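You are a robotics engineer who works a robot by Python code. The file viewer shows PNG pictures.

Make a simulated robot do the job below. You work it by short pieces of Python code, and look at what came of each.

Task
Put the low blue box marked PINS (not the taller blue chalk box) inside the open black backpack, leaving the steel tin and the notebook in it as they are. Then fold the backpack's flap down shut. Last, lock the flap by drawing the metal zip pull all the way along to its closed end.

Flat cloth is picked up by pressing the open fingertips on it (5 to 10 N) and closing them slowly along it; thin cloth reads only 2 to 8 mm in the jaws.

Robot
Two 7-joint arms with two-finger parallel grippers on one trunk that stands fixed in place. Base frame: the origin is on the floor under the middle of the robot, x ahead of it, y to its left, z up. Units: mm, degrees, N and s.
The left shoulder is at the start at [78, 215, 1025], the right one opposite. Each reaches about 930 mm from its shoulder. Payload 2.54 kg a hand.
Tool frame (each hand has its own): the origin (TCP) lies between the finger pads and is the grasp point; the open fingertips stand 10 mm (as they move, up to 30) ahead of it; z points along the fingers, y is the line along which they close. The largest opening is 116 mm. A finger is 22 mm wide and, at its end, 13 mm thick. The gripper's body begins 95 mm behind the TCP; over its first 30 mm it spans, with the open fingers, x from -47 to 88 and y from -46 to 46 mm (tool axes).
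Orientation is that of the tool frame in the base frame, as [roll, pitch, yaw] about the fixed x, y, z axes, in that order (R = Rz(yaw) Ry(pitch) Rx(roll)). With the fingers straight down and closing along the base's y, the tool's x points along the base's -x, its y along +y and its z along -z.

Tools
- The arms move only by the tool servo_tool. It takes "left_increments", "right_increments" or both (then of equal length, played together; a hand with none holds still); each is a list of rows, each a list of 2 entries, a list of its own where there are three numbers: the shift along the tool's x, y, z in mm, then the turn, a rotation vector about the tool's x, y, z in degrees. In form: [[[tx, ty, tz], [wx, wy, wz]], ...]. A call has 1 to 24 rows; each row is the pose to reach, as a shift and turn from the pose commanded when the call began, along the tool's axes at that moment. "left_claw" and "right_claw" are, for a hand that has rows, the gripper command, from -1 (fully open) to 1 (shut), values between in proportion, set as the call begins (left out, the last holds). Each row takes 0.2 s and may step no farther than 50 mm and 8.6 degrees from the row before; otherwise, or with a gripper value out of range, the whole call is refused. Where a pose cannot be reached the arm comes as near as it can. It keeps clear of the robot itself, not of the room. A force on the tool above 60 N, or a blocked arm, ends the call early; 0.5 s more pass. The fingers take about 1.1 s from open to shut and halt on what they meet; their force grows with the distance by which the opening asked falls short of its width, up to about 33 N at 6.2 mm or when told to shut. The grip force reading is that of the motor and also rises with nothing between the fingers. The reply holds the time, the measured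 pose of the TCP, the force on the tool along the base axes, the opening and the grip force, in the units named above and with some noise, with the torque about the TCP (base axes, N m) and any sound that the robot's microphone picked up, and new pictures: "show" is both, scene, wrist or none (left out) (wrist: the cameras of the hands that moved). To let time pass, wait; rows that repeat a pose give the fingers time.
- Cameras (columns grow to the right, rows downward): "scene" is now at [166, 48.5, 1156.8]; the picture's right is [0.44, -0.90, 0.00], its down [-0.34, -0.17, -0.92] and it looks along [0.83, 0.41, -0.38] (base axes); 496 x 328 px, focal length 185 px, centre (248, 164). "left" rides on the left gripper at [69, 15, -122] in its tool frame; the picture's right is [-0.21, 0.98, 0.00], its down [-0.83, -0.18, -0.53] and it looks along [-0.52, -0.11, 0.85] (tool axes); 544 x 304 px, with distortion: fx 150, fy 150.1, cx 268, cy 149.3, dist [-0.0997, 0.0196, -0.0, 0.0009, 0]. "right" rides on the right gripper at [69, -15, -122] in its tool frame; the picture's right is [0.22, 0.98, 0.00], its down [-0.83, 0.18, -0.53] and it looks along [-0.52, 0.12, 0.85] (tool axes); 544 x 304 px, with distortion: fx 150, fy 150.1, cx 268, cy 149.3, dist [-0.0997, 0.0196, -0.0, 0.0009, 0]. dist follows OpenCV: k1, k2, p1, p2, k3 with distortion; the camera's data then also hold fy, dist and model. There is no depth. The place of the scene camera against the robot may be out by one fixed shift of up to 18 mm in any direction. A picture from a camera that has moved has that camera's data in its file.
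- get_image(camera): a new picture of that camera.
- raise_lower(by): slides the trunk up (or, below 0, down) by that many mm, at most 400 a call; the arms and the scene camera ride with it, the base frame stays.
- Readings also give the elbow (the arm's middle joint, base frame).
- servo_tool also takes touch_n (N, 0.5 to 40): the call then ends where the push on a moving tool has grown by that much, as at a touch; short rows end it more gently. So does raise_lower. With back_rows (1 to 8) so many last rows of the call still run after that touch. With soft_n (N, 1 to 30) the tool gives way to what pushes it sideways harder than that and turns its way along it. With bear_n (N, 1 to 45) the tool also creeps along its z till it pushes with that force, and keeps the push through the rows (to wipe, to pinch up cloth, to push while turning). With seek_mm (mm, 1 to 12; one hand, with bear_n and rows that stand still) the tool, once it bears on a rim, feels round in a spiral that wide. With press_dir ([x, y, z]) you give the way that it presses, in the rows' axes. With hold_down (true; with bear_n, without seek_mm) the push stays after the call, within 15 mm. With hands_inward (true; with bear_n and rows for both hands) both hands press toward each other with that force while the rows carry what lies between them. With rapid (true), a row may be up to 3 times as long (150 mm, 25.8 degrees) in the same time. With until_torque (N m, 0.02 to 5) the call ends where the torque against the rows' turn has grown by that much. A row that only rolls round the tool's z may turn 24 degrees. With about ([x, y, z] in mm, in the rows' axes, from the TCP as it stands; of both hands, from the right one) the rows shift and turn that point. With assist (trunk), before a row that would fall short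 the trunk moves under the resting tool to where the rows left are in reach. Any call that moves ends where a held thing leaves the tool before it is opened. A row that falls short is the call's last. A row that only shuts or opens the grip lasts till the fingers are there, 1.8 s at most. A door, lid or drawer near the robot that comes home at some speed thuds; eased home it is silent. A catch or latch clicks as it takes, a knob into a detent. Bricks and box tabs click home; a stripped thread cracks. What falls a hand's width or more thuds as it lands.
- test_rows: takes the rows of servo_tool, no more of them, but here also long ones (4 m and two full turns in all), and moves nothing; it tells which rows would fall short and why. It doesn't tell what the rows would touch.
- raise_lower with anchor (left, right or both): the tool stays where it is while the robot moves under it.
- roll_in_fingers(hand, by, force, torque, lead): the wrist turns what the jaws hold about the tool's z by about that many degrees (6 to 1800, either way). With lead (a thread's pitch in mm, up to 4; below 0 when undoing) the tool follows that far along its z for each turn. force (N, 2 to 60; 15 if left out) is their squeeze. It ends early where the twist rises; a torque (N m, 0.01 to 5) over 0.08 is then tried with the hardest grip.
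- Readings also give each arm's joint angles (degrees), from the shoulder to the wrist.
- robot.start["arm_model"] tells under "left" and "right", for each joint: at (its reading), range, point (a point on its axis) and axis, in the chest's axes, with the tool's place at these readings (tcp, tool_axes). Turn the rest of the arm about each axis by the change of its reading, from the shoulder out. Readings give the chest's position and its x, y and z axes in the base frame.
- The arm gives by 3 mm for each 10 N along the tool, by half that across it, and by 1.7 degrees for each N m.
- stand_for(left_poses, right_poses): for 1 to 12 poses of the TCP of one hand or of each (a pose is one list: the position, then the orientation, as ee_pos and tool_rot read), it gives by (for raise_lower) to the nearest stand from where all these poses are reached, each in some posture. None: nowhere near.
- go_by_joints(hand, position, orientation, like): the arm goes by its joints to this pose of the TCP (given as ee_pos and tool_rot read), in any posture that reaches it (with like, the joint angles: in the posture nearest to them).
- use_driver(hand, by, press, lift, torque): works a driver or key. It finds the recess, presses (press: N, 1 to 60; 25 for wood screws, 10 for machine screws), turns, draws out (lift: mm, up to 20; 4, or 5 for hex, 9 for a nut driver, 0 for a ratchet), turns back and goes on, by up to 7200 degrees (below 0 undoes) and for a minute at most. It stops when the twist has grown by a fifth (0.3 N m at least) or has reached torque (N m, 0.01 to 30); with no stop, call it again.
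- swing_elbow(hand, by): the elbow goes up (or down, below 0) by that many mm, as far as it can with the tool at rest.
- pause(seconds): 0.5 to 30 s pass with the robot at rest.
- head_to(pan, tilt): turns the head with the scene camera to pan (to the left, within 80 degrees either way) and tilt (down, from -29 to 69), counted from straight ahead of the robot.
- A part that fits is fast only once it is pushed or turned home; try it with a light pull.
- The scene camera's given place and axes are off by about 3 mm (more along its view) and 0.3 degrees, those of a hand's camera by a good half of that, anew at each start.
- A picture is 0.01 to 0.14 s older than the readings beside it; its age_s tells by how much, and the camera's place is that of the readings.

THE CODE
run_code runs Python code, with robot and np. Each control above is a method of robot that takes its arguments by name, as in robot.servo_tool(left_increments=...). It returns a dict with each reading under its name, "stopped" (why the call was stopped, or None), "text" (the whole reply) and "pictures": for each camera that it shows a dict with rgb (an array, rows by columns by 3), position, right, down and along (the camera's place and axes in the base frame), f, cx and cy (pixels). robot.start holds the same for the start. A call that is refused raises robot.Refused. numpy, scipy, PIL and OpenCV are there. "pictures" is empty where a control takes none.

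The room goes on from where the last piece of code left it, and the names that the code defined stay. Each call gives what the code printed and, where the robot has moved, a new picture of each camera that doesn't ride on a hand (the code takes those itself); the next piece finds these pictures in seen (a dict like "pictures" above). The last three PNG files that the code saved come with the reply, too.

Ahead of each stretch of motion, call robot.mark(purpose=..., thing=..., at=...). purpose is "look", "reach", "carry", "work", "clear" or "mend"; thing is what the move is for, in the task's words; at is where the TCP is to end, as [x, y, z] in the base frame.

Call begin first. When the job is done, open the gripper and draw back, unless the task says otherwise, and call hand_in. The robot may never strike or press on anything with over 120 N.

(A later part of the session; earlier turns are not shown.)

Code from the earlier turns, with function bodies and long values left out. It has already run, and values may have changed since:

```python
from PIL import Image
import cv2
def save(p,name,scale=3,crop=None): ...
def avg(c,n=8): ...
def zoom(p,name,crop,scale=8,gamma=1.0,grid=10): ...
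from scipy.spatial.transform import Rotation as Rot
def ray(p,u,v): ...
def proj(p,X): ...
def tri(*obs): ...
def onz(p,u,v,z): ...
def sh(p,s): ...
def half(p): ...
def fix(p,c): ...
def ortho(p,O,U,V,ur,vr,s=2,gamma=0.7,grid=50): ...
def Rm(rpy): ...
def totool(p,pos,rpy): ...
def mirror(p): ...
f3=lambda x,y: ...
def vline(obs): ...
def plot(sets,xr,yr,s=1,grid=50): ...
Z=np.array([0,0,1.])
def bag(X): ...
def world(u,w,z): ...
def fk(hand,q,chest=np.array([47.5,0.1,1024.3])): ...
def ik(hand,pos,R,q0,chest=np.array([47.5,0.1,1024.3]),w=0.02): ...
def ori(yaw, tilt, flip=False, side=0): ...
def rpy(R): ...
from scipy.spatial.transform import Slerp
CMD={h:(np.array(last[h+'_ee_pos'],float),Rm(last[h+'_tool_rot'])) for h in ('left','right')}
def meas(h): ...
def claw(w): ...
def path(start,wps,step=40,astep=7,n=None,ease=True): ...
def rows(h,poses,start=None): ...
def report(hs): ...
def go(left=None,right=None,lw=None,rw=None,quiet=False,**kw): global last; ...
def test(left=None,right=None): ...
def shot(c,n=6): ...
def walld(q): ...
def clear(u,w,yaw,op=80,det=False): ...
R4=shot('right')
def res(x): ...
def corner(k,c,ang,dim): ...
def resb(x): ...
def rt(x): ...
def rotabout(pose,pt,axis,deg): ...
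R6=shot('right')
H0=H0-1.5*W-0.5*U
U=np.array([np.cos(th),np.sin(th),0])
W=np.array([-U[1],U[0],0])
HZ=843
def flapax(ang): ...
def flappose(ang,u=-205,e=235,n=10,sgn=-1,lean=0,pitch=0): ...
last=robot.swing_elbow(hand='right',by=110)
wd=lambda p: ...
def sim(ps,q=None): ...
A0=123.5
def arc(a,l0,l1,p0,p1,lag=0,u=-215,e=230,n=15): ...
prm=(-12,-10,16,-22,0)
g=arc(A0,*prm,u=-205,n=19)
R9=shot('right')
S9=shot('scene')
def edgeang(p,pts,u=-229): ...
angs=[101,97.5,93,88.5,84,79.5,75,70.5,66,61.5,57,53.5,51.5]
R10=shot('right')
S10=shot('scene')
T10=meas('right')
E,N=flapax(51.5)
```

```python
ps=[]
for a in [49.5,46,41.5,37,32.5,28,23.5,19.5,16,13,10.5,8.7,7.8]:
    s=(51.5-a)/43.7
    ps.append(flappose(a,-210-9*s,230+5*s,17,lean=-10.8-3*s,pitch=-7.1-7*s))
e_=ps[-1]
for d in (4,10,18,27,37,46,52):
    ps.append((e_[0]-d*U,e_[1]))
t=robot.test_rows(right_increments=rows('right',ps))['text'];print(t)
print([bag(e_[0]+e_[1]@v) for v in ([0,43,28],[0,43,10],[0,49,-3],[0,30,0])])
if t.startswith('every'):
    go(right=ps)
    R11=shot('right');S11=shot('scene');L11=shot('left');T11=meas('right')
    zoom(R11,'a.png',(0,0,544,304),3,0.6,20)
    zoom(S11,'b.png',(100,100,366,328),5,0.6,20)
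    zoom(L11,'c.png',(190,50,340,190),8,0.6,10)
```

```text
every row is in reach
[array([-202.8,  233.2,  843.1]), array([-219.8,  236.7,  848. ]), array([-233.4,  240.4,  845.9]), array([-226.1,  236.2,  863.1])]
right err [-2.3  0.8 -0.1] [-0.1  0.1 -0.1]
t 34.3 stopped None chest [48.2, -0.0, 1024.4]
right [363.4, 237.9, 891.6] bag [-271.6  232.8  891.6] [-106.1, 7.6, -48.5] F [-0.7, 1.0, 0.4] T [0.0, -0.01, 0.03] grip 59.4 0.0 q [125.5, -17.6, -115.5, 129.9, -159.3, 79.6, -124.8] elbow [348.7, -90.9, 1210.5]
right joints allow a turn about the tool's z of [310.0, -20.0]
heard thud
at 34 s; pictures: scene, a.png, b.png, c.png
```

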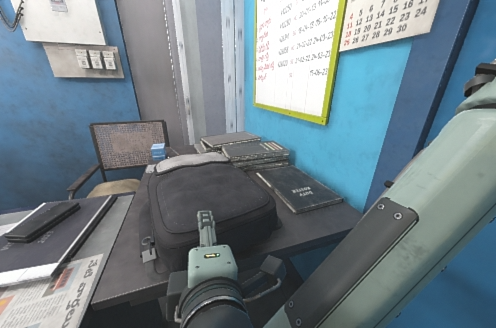

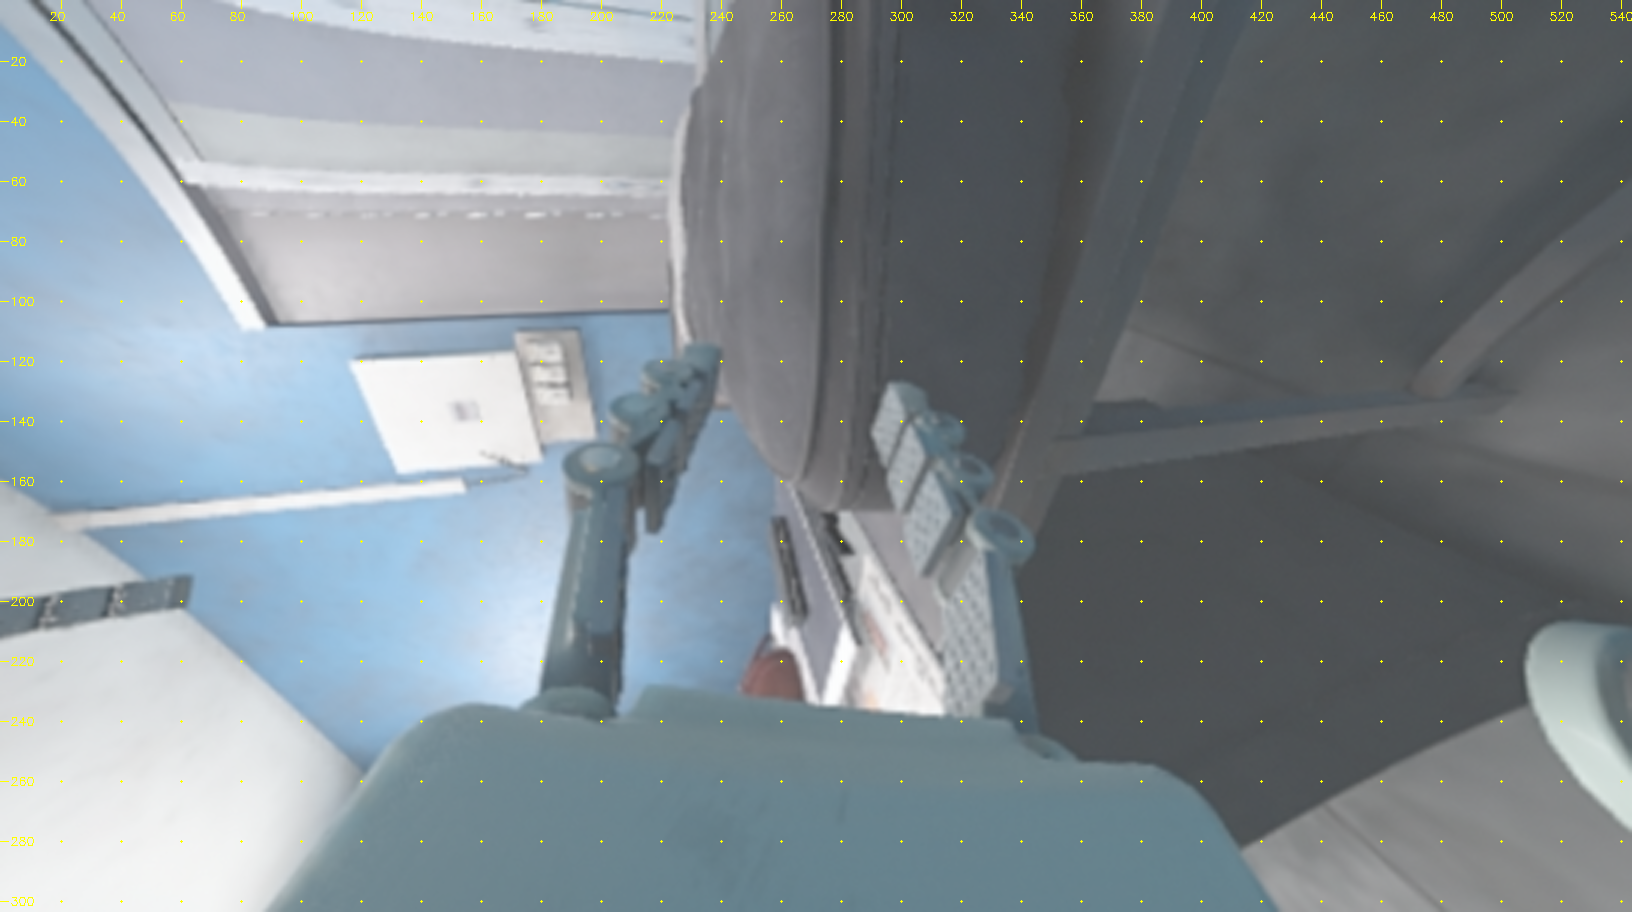

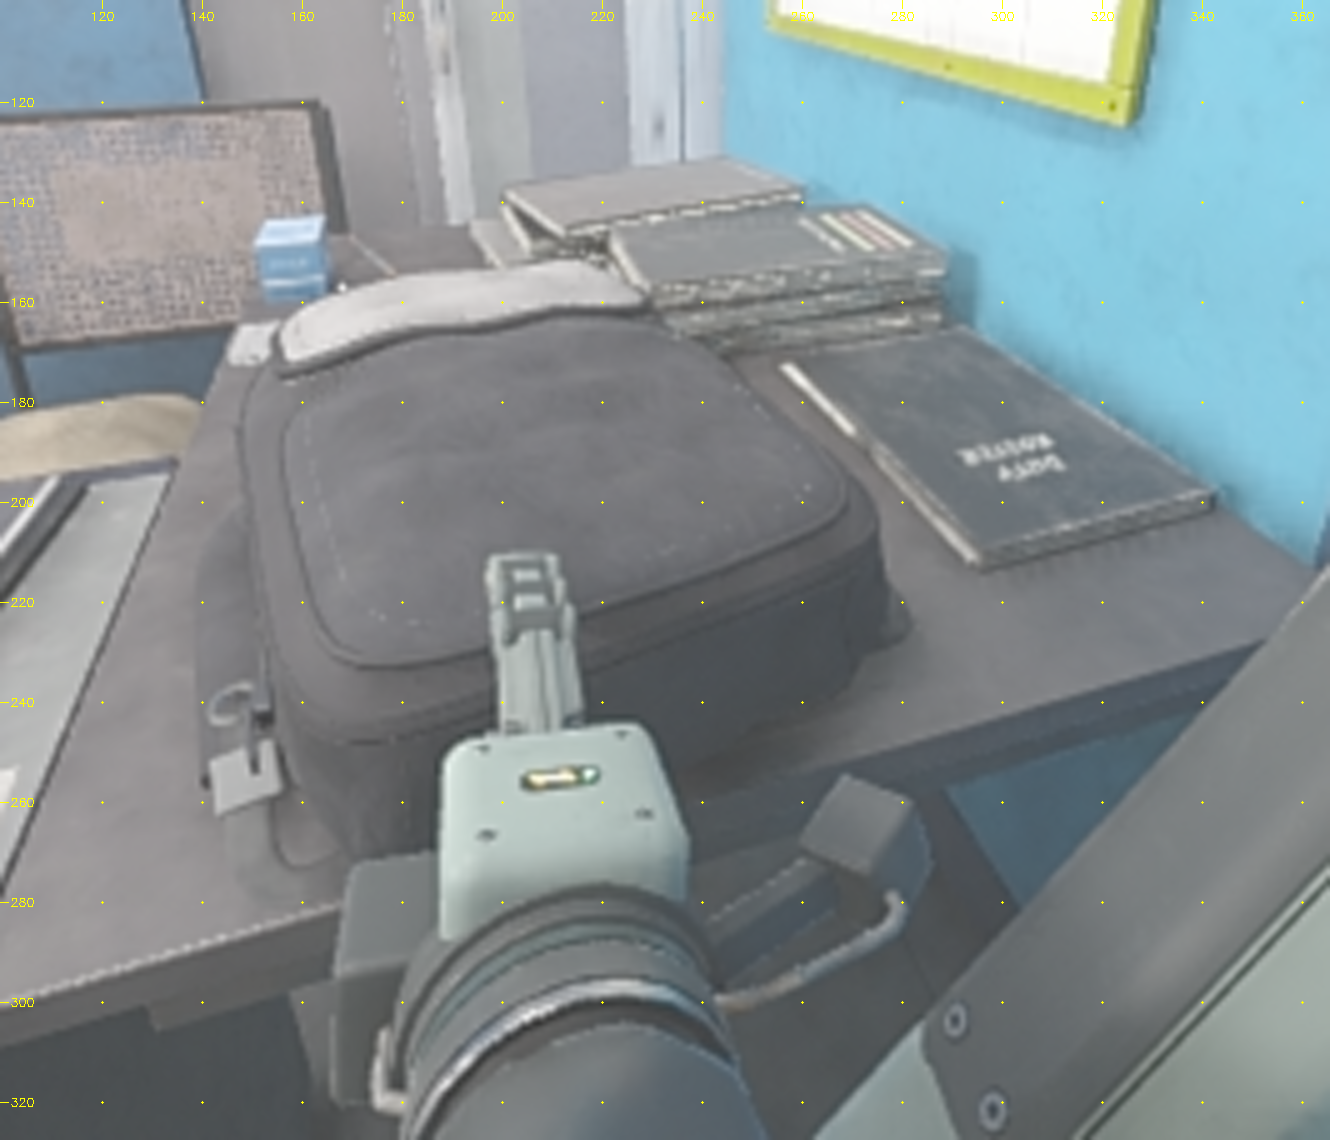

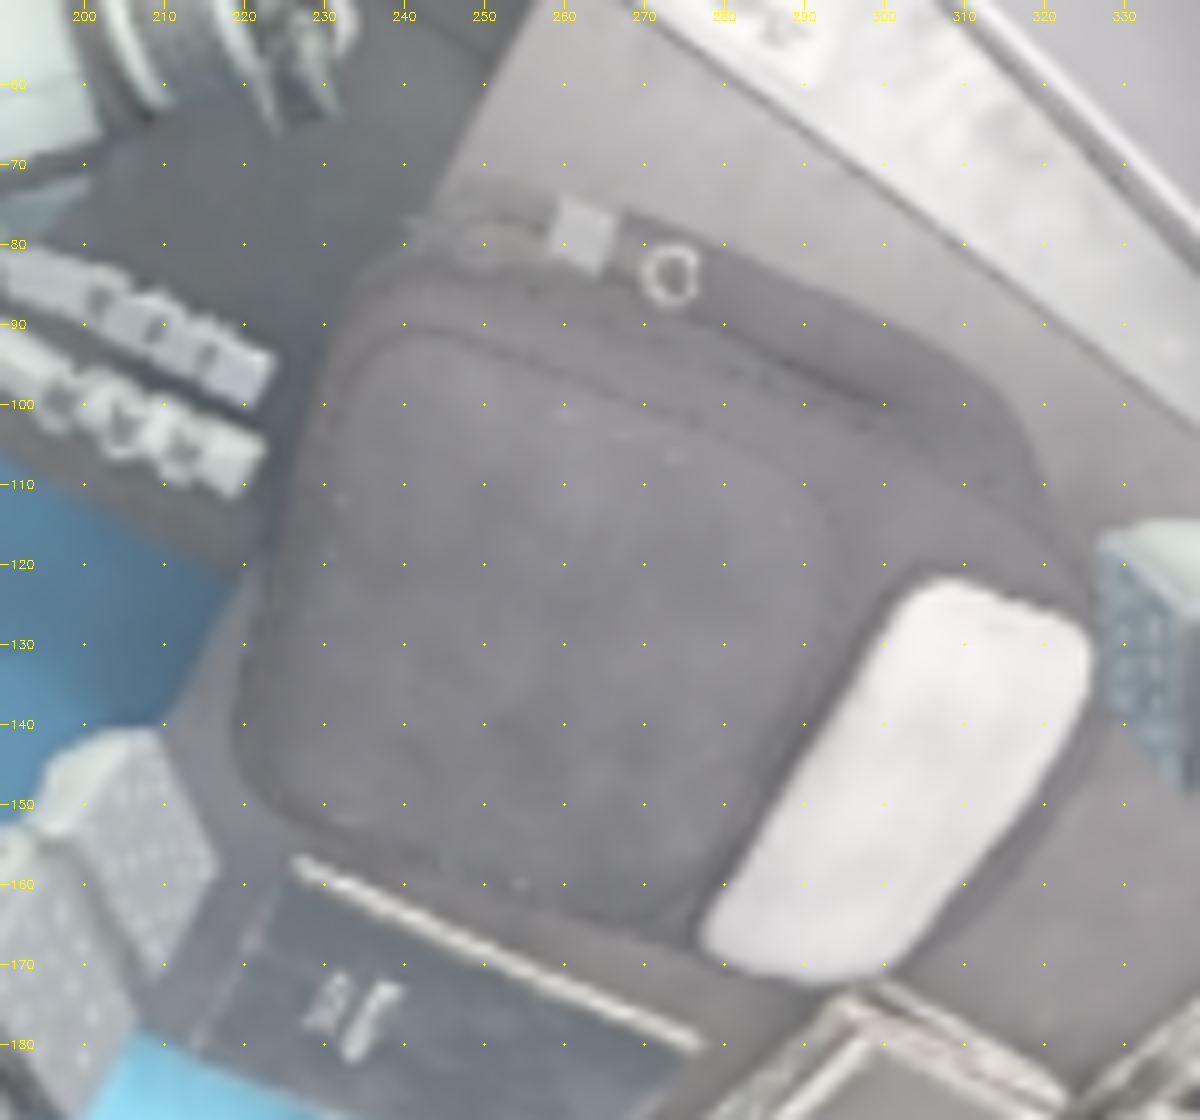

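```python
def zipR(lean=60,sgn=-1,sw=0):
    a=np.radians(lean);z=-np.sin(a)*W-np.cos(a)*Z;x=sgn*U;y=np.cross(z,x)
    return np.c_[x,y,z]
def simh(h,ps,q=None):
    q=np.array(last[h+'_joint angles']) if q is None else q;prev=CMD[h]
    for p in ps:
        for pp in path(prev,[p],ease=False,step=15,astep=3): q,e1,e2=ik(h,*pp,q,w=0.05)
        prev=p;J=fk(h,q)[2]
        print('   ',q,round(e1,1),J[3],J[5])
for sgn in (-1,1):
    Rz=zipR(60,sgn);tab=world(-198,323,846.5)
    ps=[(tab-75*Rz[:,2],Rz),(tab-25*Rz[:,2],Rz)]+[(tab-25*Rz[:,2]+d*U,Rz) for d in (80,160,240,330)]
    print(sgn,np.degrees(Rot.from_matrix(Rz@CMD['left'][1].T).magnitude()));test(left=ps);simh('left',ps)
for roll in (0,30,60,90):
    Rr=ori(52,42)@Rot.from_euler('z',roll,degrees=True).as_matrix().T
    p=world(-145,135,890)-30*Rr[:,2]
    print(roll,np.degrees(Rot.from_matrix(Rr@CMD['right'][1].T).magnitude()));test(right=[(p+25*Z,Rr),(p,Rr)]);simh('right',[(p,Rr)])
zoom(R11,'a.png',(230,110,330,210),12,0.6,10)
zoom(L11,'b.png',(0,0,544,304),3,0.7,20)
```

```text
-1 80.00162361069353
left hand would fall short: row 1, 2, 3 (row 1: the arm would meet the robot's body; short by 412.0 mm and 80.0 degrees; another posture of the arm reaches the last pose; with assist the robot looks for a place from which the rows are in reach)
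    [170.   26.8  97.7 137.2  58.9  73.  100.8] 0.0 [ 132.8  390.6 1322.7] [ 109.5  501.7 1001.5]
    [168.6  30.3 107.3 139.8  67.1  65.2  97.5] 0.0 [ 141.2  408.  1310. ] [145.2 477.1 976.5]
    [165.2  33.7 113.3 125.8  66.7  67.2 108.3] 0.0 [ 156.8  424.5 1294. ] [190.5 543.1 976.5]
    [160.5  38.4 118.5 110.3  65.4  69.6 118.4] 0.0 [ 174.4  446.3 1269.4] [235.8 609.  976.5]
    [154.   44.2 124.5  92.7  63.5  72.8 128.6] 0.0 [ 192.7  470.9 1234.5] [281.2 674.9 976.5]
    [142.   52.1 134.5  68.3  61.2  77.9 141.4] 0.0 [ 213.9  500.  1176.4] [332.1 749.1 976.5]
1 132.4135614078904
left hand would fall short: row 1, 2, 3, 4, 5, 6 (row 1: the arm would meet the robot's body; short by 412.0 mm and 132.0 degrees; another posture of the arm reaches the last pose; with assist the robot looks for a place from which the rows are in reach)
    [170.   26.8  97.7 137.2  58.9  73.  -79.2] 0.0 [ 132.8  390.7 1322.6] [ 109.4  501.6 1001.4]
    [168.6  30.3 107.3 139.8  67.1  65.2 -82.5] 0.0 [ 141.2  408.1 1309.9] [145.1 477.1 976.4]
    [165.2  33.7 113.3 125.8  66.7  67.2 -71.7] 0.0 [ 156.8  424.6 1294. ] [190.4 543.  976.4]
    [160.5  38.4 118.5 110.3  65.4  69.6 -61.6] 0.0 [ 174.4  446.3 1269.3] [235.8 609.  976.4]
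    [154.   44.2 124.4  92.7  63.5  72.8 -51.4] 0.0 [ 192.7  470.9 1234.5] [281.1 674.9 976.4]
    [142.1  52.1 134.5  68.3  61.2  77.8 -38.6] 0.0 [ 213.8  500.  1176.4] [332.  749.1 976.4]
0 83.23337537638004
every row is in reach
    [ 106.7   -0.6  -95.5   95.6 -107.5   54.4 -124.7] 0.0 [ 413.1 -191.5 1123. ] [ 406.6  147.  1086.9]
30 57.28394394882701
every row is in reach
    [ 116.5   -2.3 -104.6   95.6 -100.6   44.5 -151.5] 0.0 [ 392.  -181.5 1175.5] [ 406.6  147.  1086.9]
60 37.17057316700971
right hand would fall short: row 1, 2 (row 1: joint 7 at its end (1 is at the shoulder); short by 13.0 mm and 3.0 degrees; another posture of the arm reaches the last pose; with assist the robot looks for a place from which the rows are in reach)
    [ 135.9  -10.6 -122.2   97.3  -90.3   22.8 -172. ] 2.8 [ 322.6 -133.7 1261.5] [ 399.6  144.4 1080.7]
90 35.09243828778212
right hand would fall short: row 1, 2 (row 1: the arm would meet the robot's body; short by 30.0 mm and 7.0 degrees; another posture of the arm reaches the last pose; with assist the robot looks for a place from which the rows are in reach)
    [ 152.1  -23.  -137.3   96.4 -164.    -6.1 -111.9] 3.0 [ 238.9  -65.6 1297.4] [ 409.6  139.6 1086. ]
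at 34 s; pictures: scene, a.png, b.png
```

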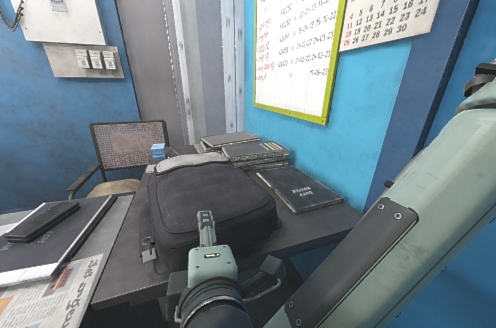

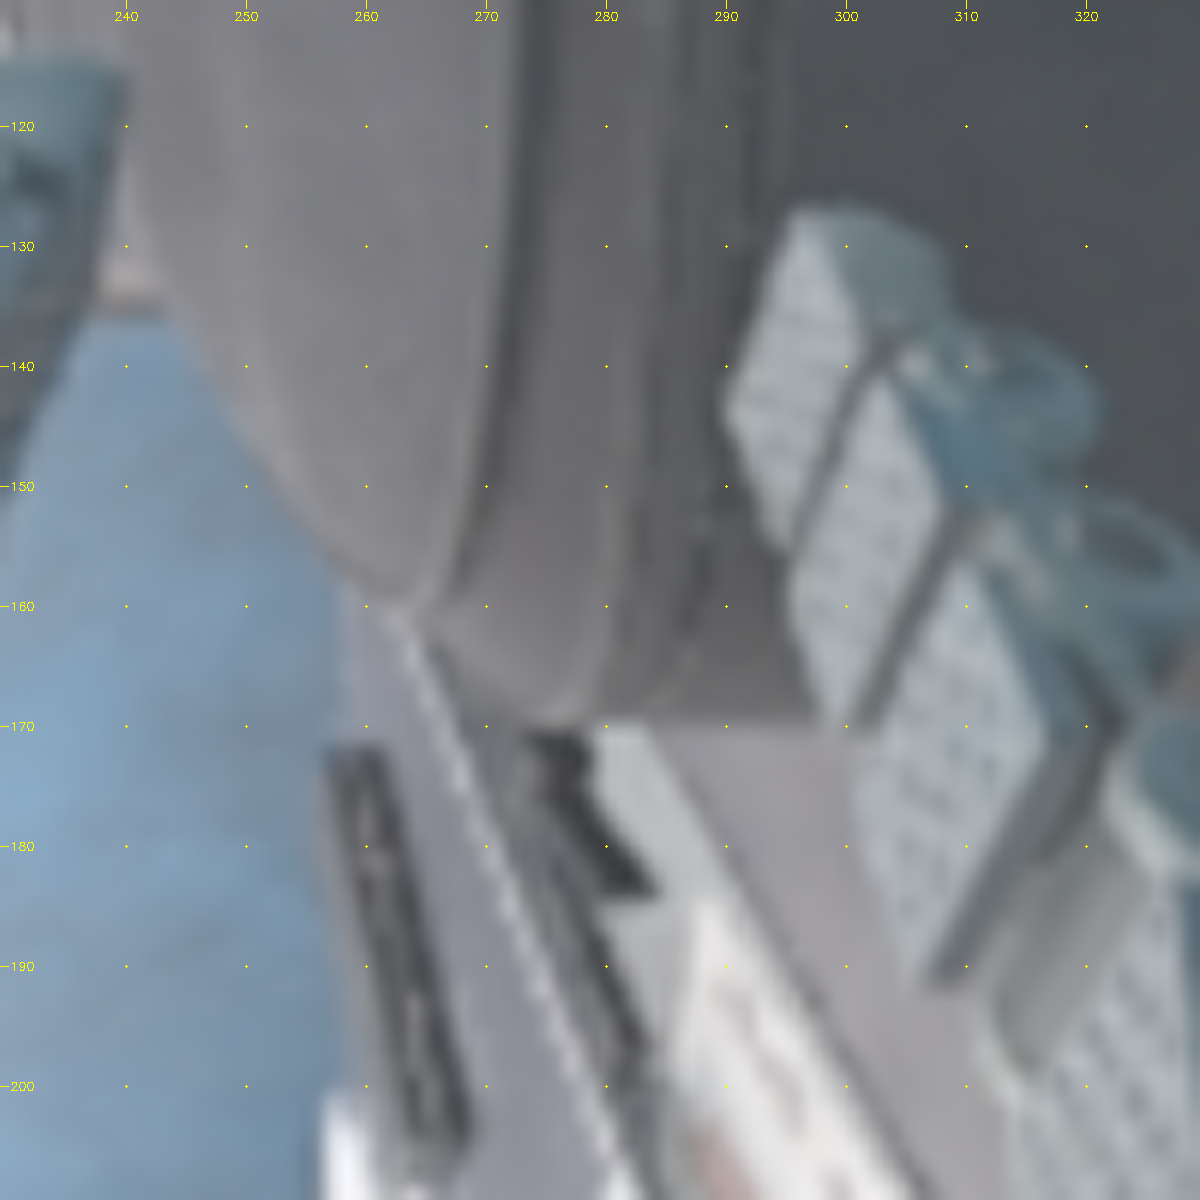

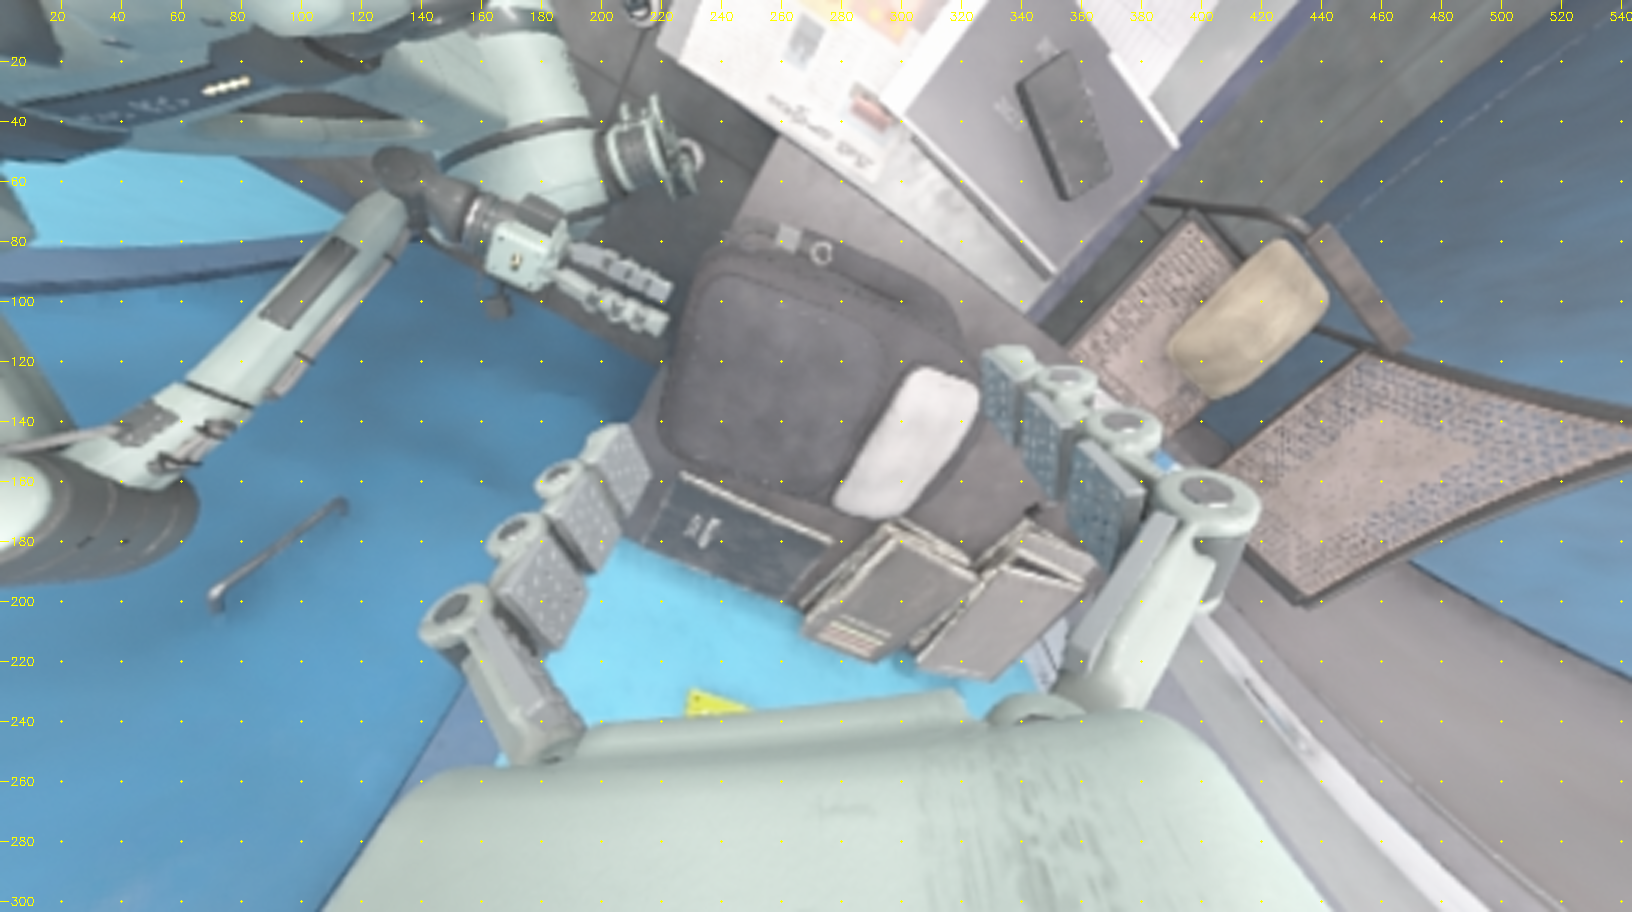

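```python
for nm,ob in [('tab top end',[(R6,511,271),(R4,485,208.5),(R10,451,153.5),(R11,279,184.3)]),('tab bot end',[(R6,496,255.5),(R4,477,200.5),(R10,455,149.5),(R11,284.5,184.3)])]:
    X,r=tri(*ob);print(nm,bag(X),r)
Rz=zipR(60,-1)
preZ=(tab-70*Rz[:,2],Rz)
tail=[(tab-25*Rz[:,2]+d*U,Rz) for d in (0,80,160,240,330)]
for via in ([340,420,1090],[360,450,1090],[350,480,1090],[380,480,1090],[350,520,1090],[400,520,1090]):
    for f in (0.3,0.5,0.75):
        Rv=Slerp([0,1],Rot.from_matrix([CMD['left'][1],Rz]))(f).as_matrix()
        ps=path(CMD['left'],[(np.array(via,float),Rv),preZ],n=16)
        print(via,f,robot.test_rows(left_increments=rows('left',ps+tail))['text'][:170])
```

```text
tab top end [-212.9  321.1  852.7] [array([2.8, 1.7]), array([1.9, 1.2]), array([-1.8, -0.1]), array([ 1.8, -0.2])]
tab bot end [-212.1  322.9  843.4] [array([2. , 1.7]), array([0.3, 0.6]), array([-0.9,  0.3]), array([ 1.4, -0.4])]
[340, 420, 1090] 0.3 every row is in reach
[340, 420, 1090] 0.5 every row is in reach
[340, 420, 1090] 0.75 every row is in reach
[360, 450, 1090] 0.3 every row is in reach
[360, 450, 1090] 0.5 every row is in reach
[360, 450, 1090] 0.75 every row is in reach
[350, 480, 1090] 0.3 every row is in reach
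[350, 480, 1090] 0.5 every row is in reach
[350, 480, 1090] 0.75 every row is in reach
[380, 480, 1090] 0.3 every row is in reach
[380, 480, 1090] 0.5 every row is in reach
[380, 480, 1090] 0.75 every row is in reach
[350, 520, 1090] 0.3 every row is in reach
[350, 520, 1090] 0.5 every row is in reach
[350, 520, 1090] 0.75 every row is in reach
[400, 520, 1090] 0.3 every row is in reach
[400, 520, 1090] 0.5 every row is in reach
[400, 520, 1090] 0.75 every row is in reach
at 34 s; pictures: scene
```

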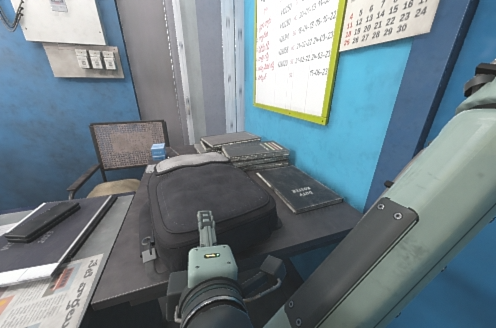

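```python
Rv=Slerp([0,1],Rot.from_matrix([CMD['left'][1],Rz]))(0.45).as_matrix()
pl=path(CMD['left'],[(np.array([355,445,1090.]),Rv),preZ],n=16)
Rr=ori(52,40)@Rot.from_euler('z',25,degrees=True).as_matrix().T
hold=world(-140,135,892)-30*Rr[:,2]
Rv2=Slerp([0,1],Rot.from_matrix([CMD['right'][1],Rr]))(0.4).as_matrix()
pr=path(CMD['right'],[(world(-255,200,945),Rv2),(hold+22*Z-10*U,Rr)],n=16)
print(np.array([bag(p+30*R[:,2]) for p,R in pr]))
t=robot.test_rows(left_increments=rows('left',pl+tail),right_increments=rows('right',pr+[(hold,Rr)]*5))['text'];print(t)
if t.startswith('every'):
    robot.mark(purpose='reach',thing='metal zip pull',at=list(tail[0][0]))
    go(left=pl,right=pr,lw=26,rw=0)
    L12=shot('left');S12=shot('scene');R12=shot('right');T12=meas('left')
    zoom(L12,'a.png',(0,0,544,304),3,0.6,20)
    zoom(S12,'b.png',(0,80,366,328),4,0.6,20)
    zoom(L12,'c.png',(220,70,340,190),10,0.6,10)
```

```text
[[-242.7  223.1  887.7]
 [-242.3  219.7  896.4]
 [-240.8  214.6  908.2]
 [-238.5  209.2  918.3]
 [-235.5  203.5  925.9]
 [-232.   197.5  929.8]
 [-228.1  191.3  929.5]
 [-222.8  184.9  928.3]
 [-216.1  178.4  927.1]
 [-207.9  171.7  925.7]
 [-198.6  164.9  924.1]
 [-188.   157.8  922.3]
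 [-176.4  150.5  920. ]
 [-163.8  143.   917.3]
 [-154.5  137.6  915.1]
 [-150.   135.   914. ]]
every row is in reach
left err [-0.   0.5 -0.8] [ 0.1 -0.1  0.1]
right err [-1.2  0.1 -0.4] [-0.2  0.1 -0.3]
t 38.0 stopped None chest [48.3, -0.0, 1024.4]
left [280.8, 384.5, 880.7] bag [-197.6  384.   880.7] [-120.0, 0.1, -124.4] F [0.9, -0.2, 0.2] T [-0.03, 0.02, 0.01] grip 26.5 0.1 q [152.6, 24.7, 99.3, 137.7, 66.8, 86.5, 92.7] elbow [223.8, 380.5, 1299.6]
right [499.8, 267.6, 936.6] bag [-169.9  137.3  936.6] [-160.6, 35.4, -97.0] F [0.2, 0.4, -0.7] T [-0.01, 0.01, 0.0] grip 0.0 25.6 q [115.4, -1.5, -99.1, 94.1, -96.3, 51.2, -151.9] elbow [393.2, -187.6, 1171.0]
left joints allow a turn about the tool's z of [270.0, -90.0]
right joints allow a turn about the tool's z of [360.0, -20.0]
at 38 s; pictures: scene, a.png, b.png, c.png
```

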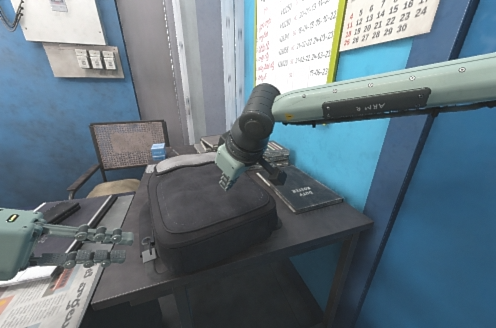

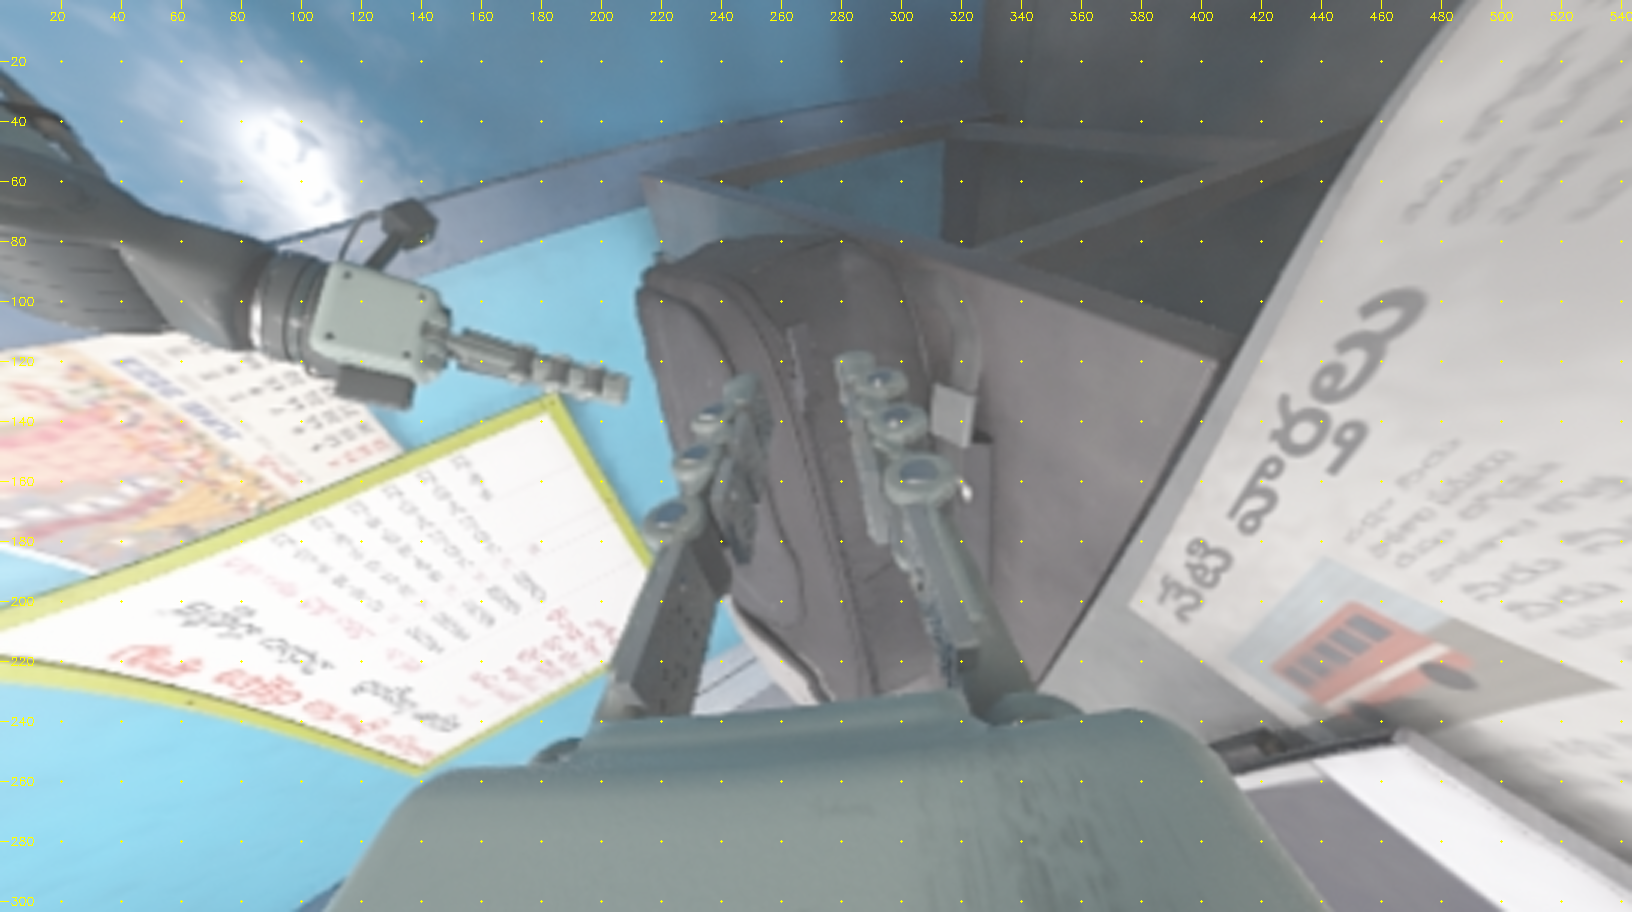

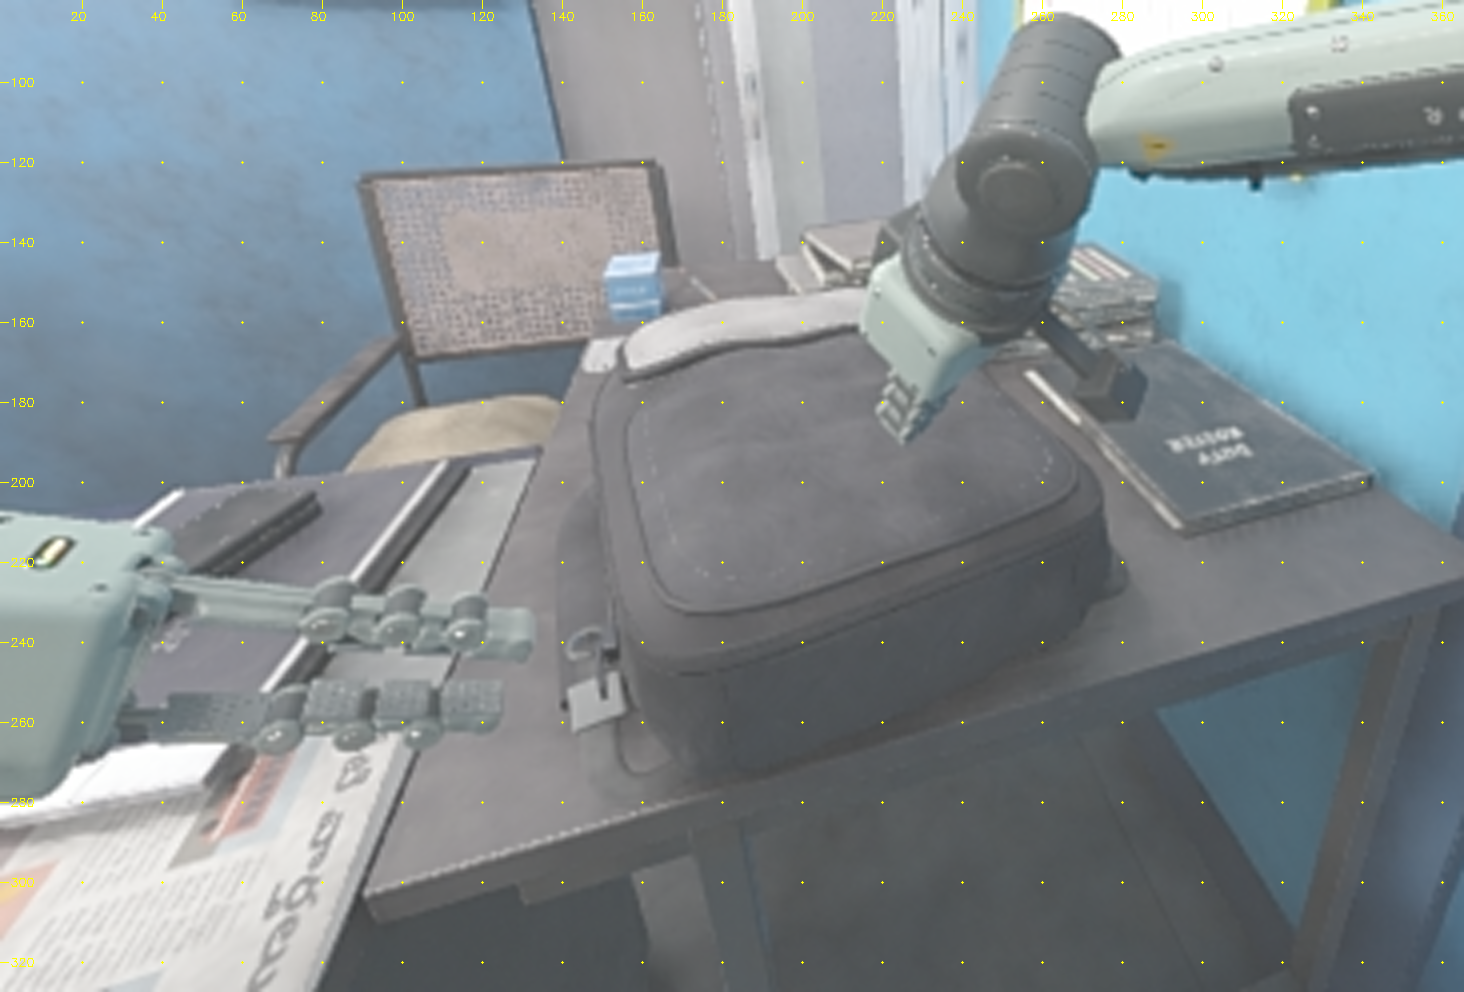

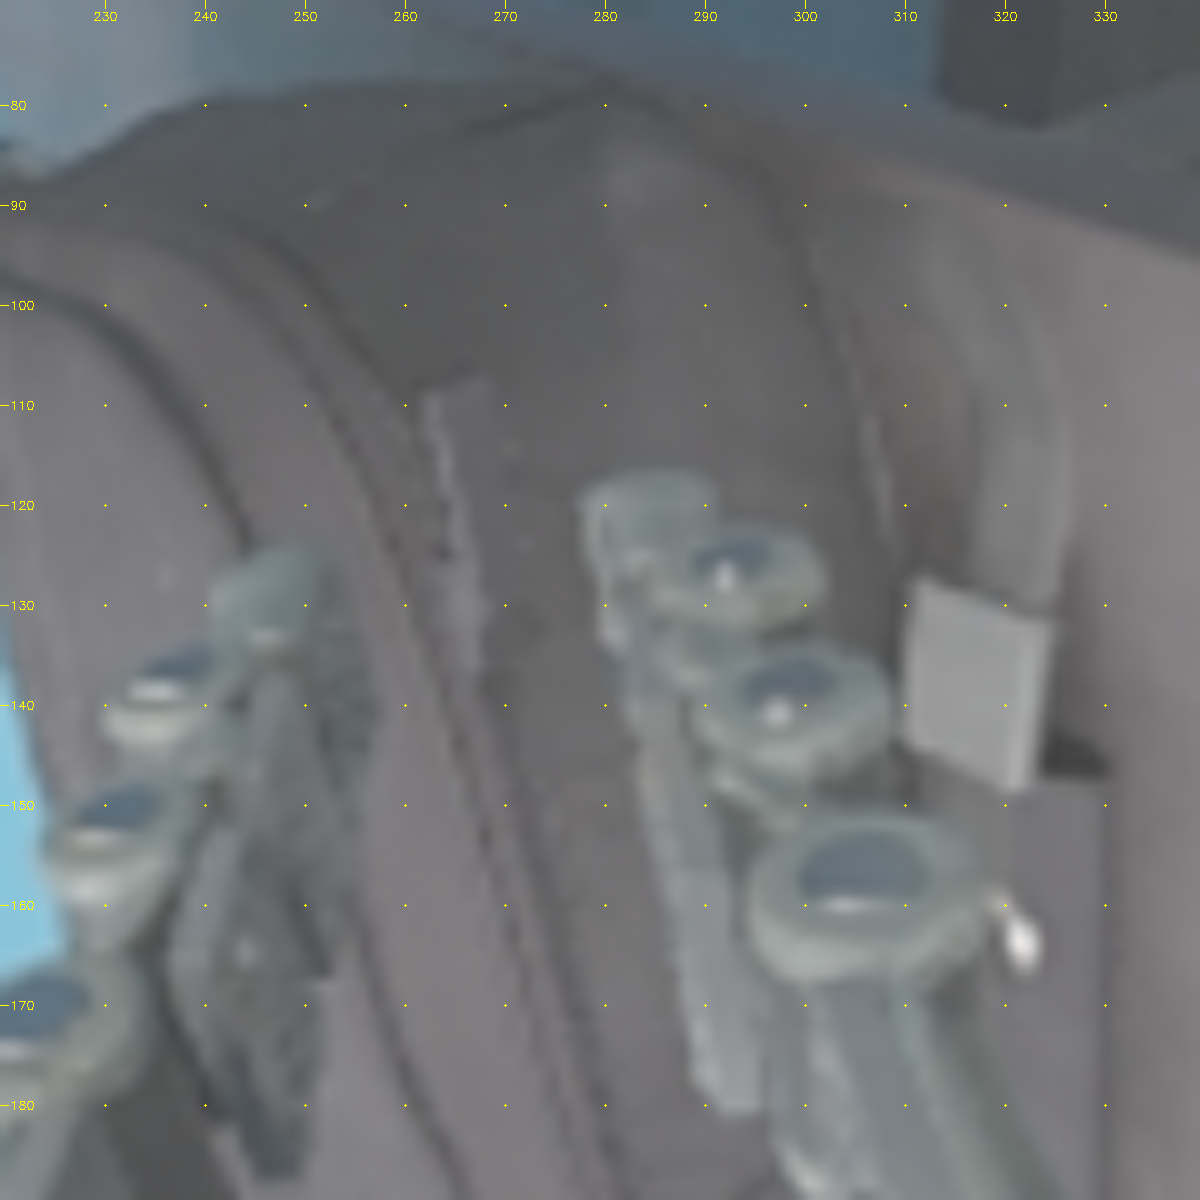

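```python
L12=shot('left',16);S12=shot('scene',16)
def zoomc(p,name,crop,scale,lo,hi,pts=None,grid=5):
    q=dict(p);q['rgb']=np.clip((np.asarray(p['rgb'],float)-lo)/(hi-lo),0,1)*255
    a=zoom(q,name,crop,scale,0.8,grid)
    for X,c in (pts or []):
        u,v=proj(p,X);cv2.circle(a,(int((u-crop[0]+.5)*scale),int((v-crop[1]+.5)*scale)),3,c,-1)
    Image.fromarray(a).save(name)
pts=[(T12[0]+T12[1]@[x,y,30],(255,0,0)) for x in (-11,11) for y in (-13.2,13.2)]+[(world(u,323,z),(0,255,0)) for u in (-212,-184) for z in (842.5,851.5)]
zoomc(L12,'a.png',(235,95,300,155),18,15,110,pts)
zoomc(S12,'b.png',(105,222,170,275),18,15,150,pts)
zoomc(L12,'c.png',(235,150,325,245),12,15,120,[(world(u,316,843),(0,255,0)) for u in (-100,-50,0,50,100,150)],10)
```

```text
at 38 s; pictures: a.png, b.png, c.png
```

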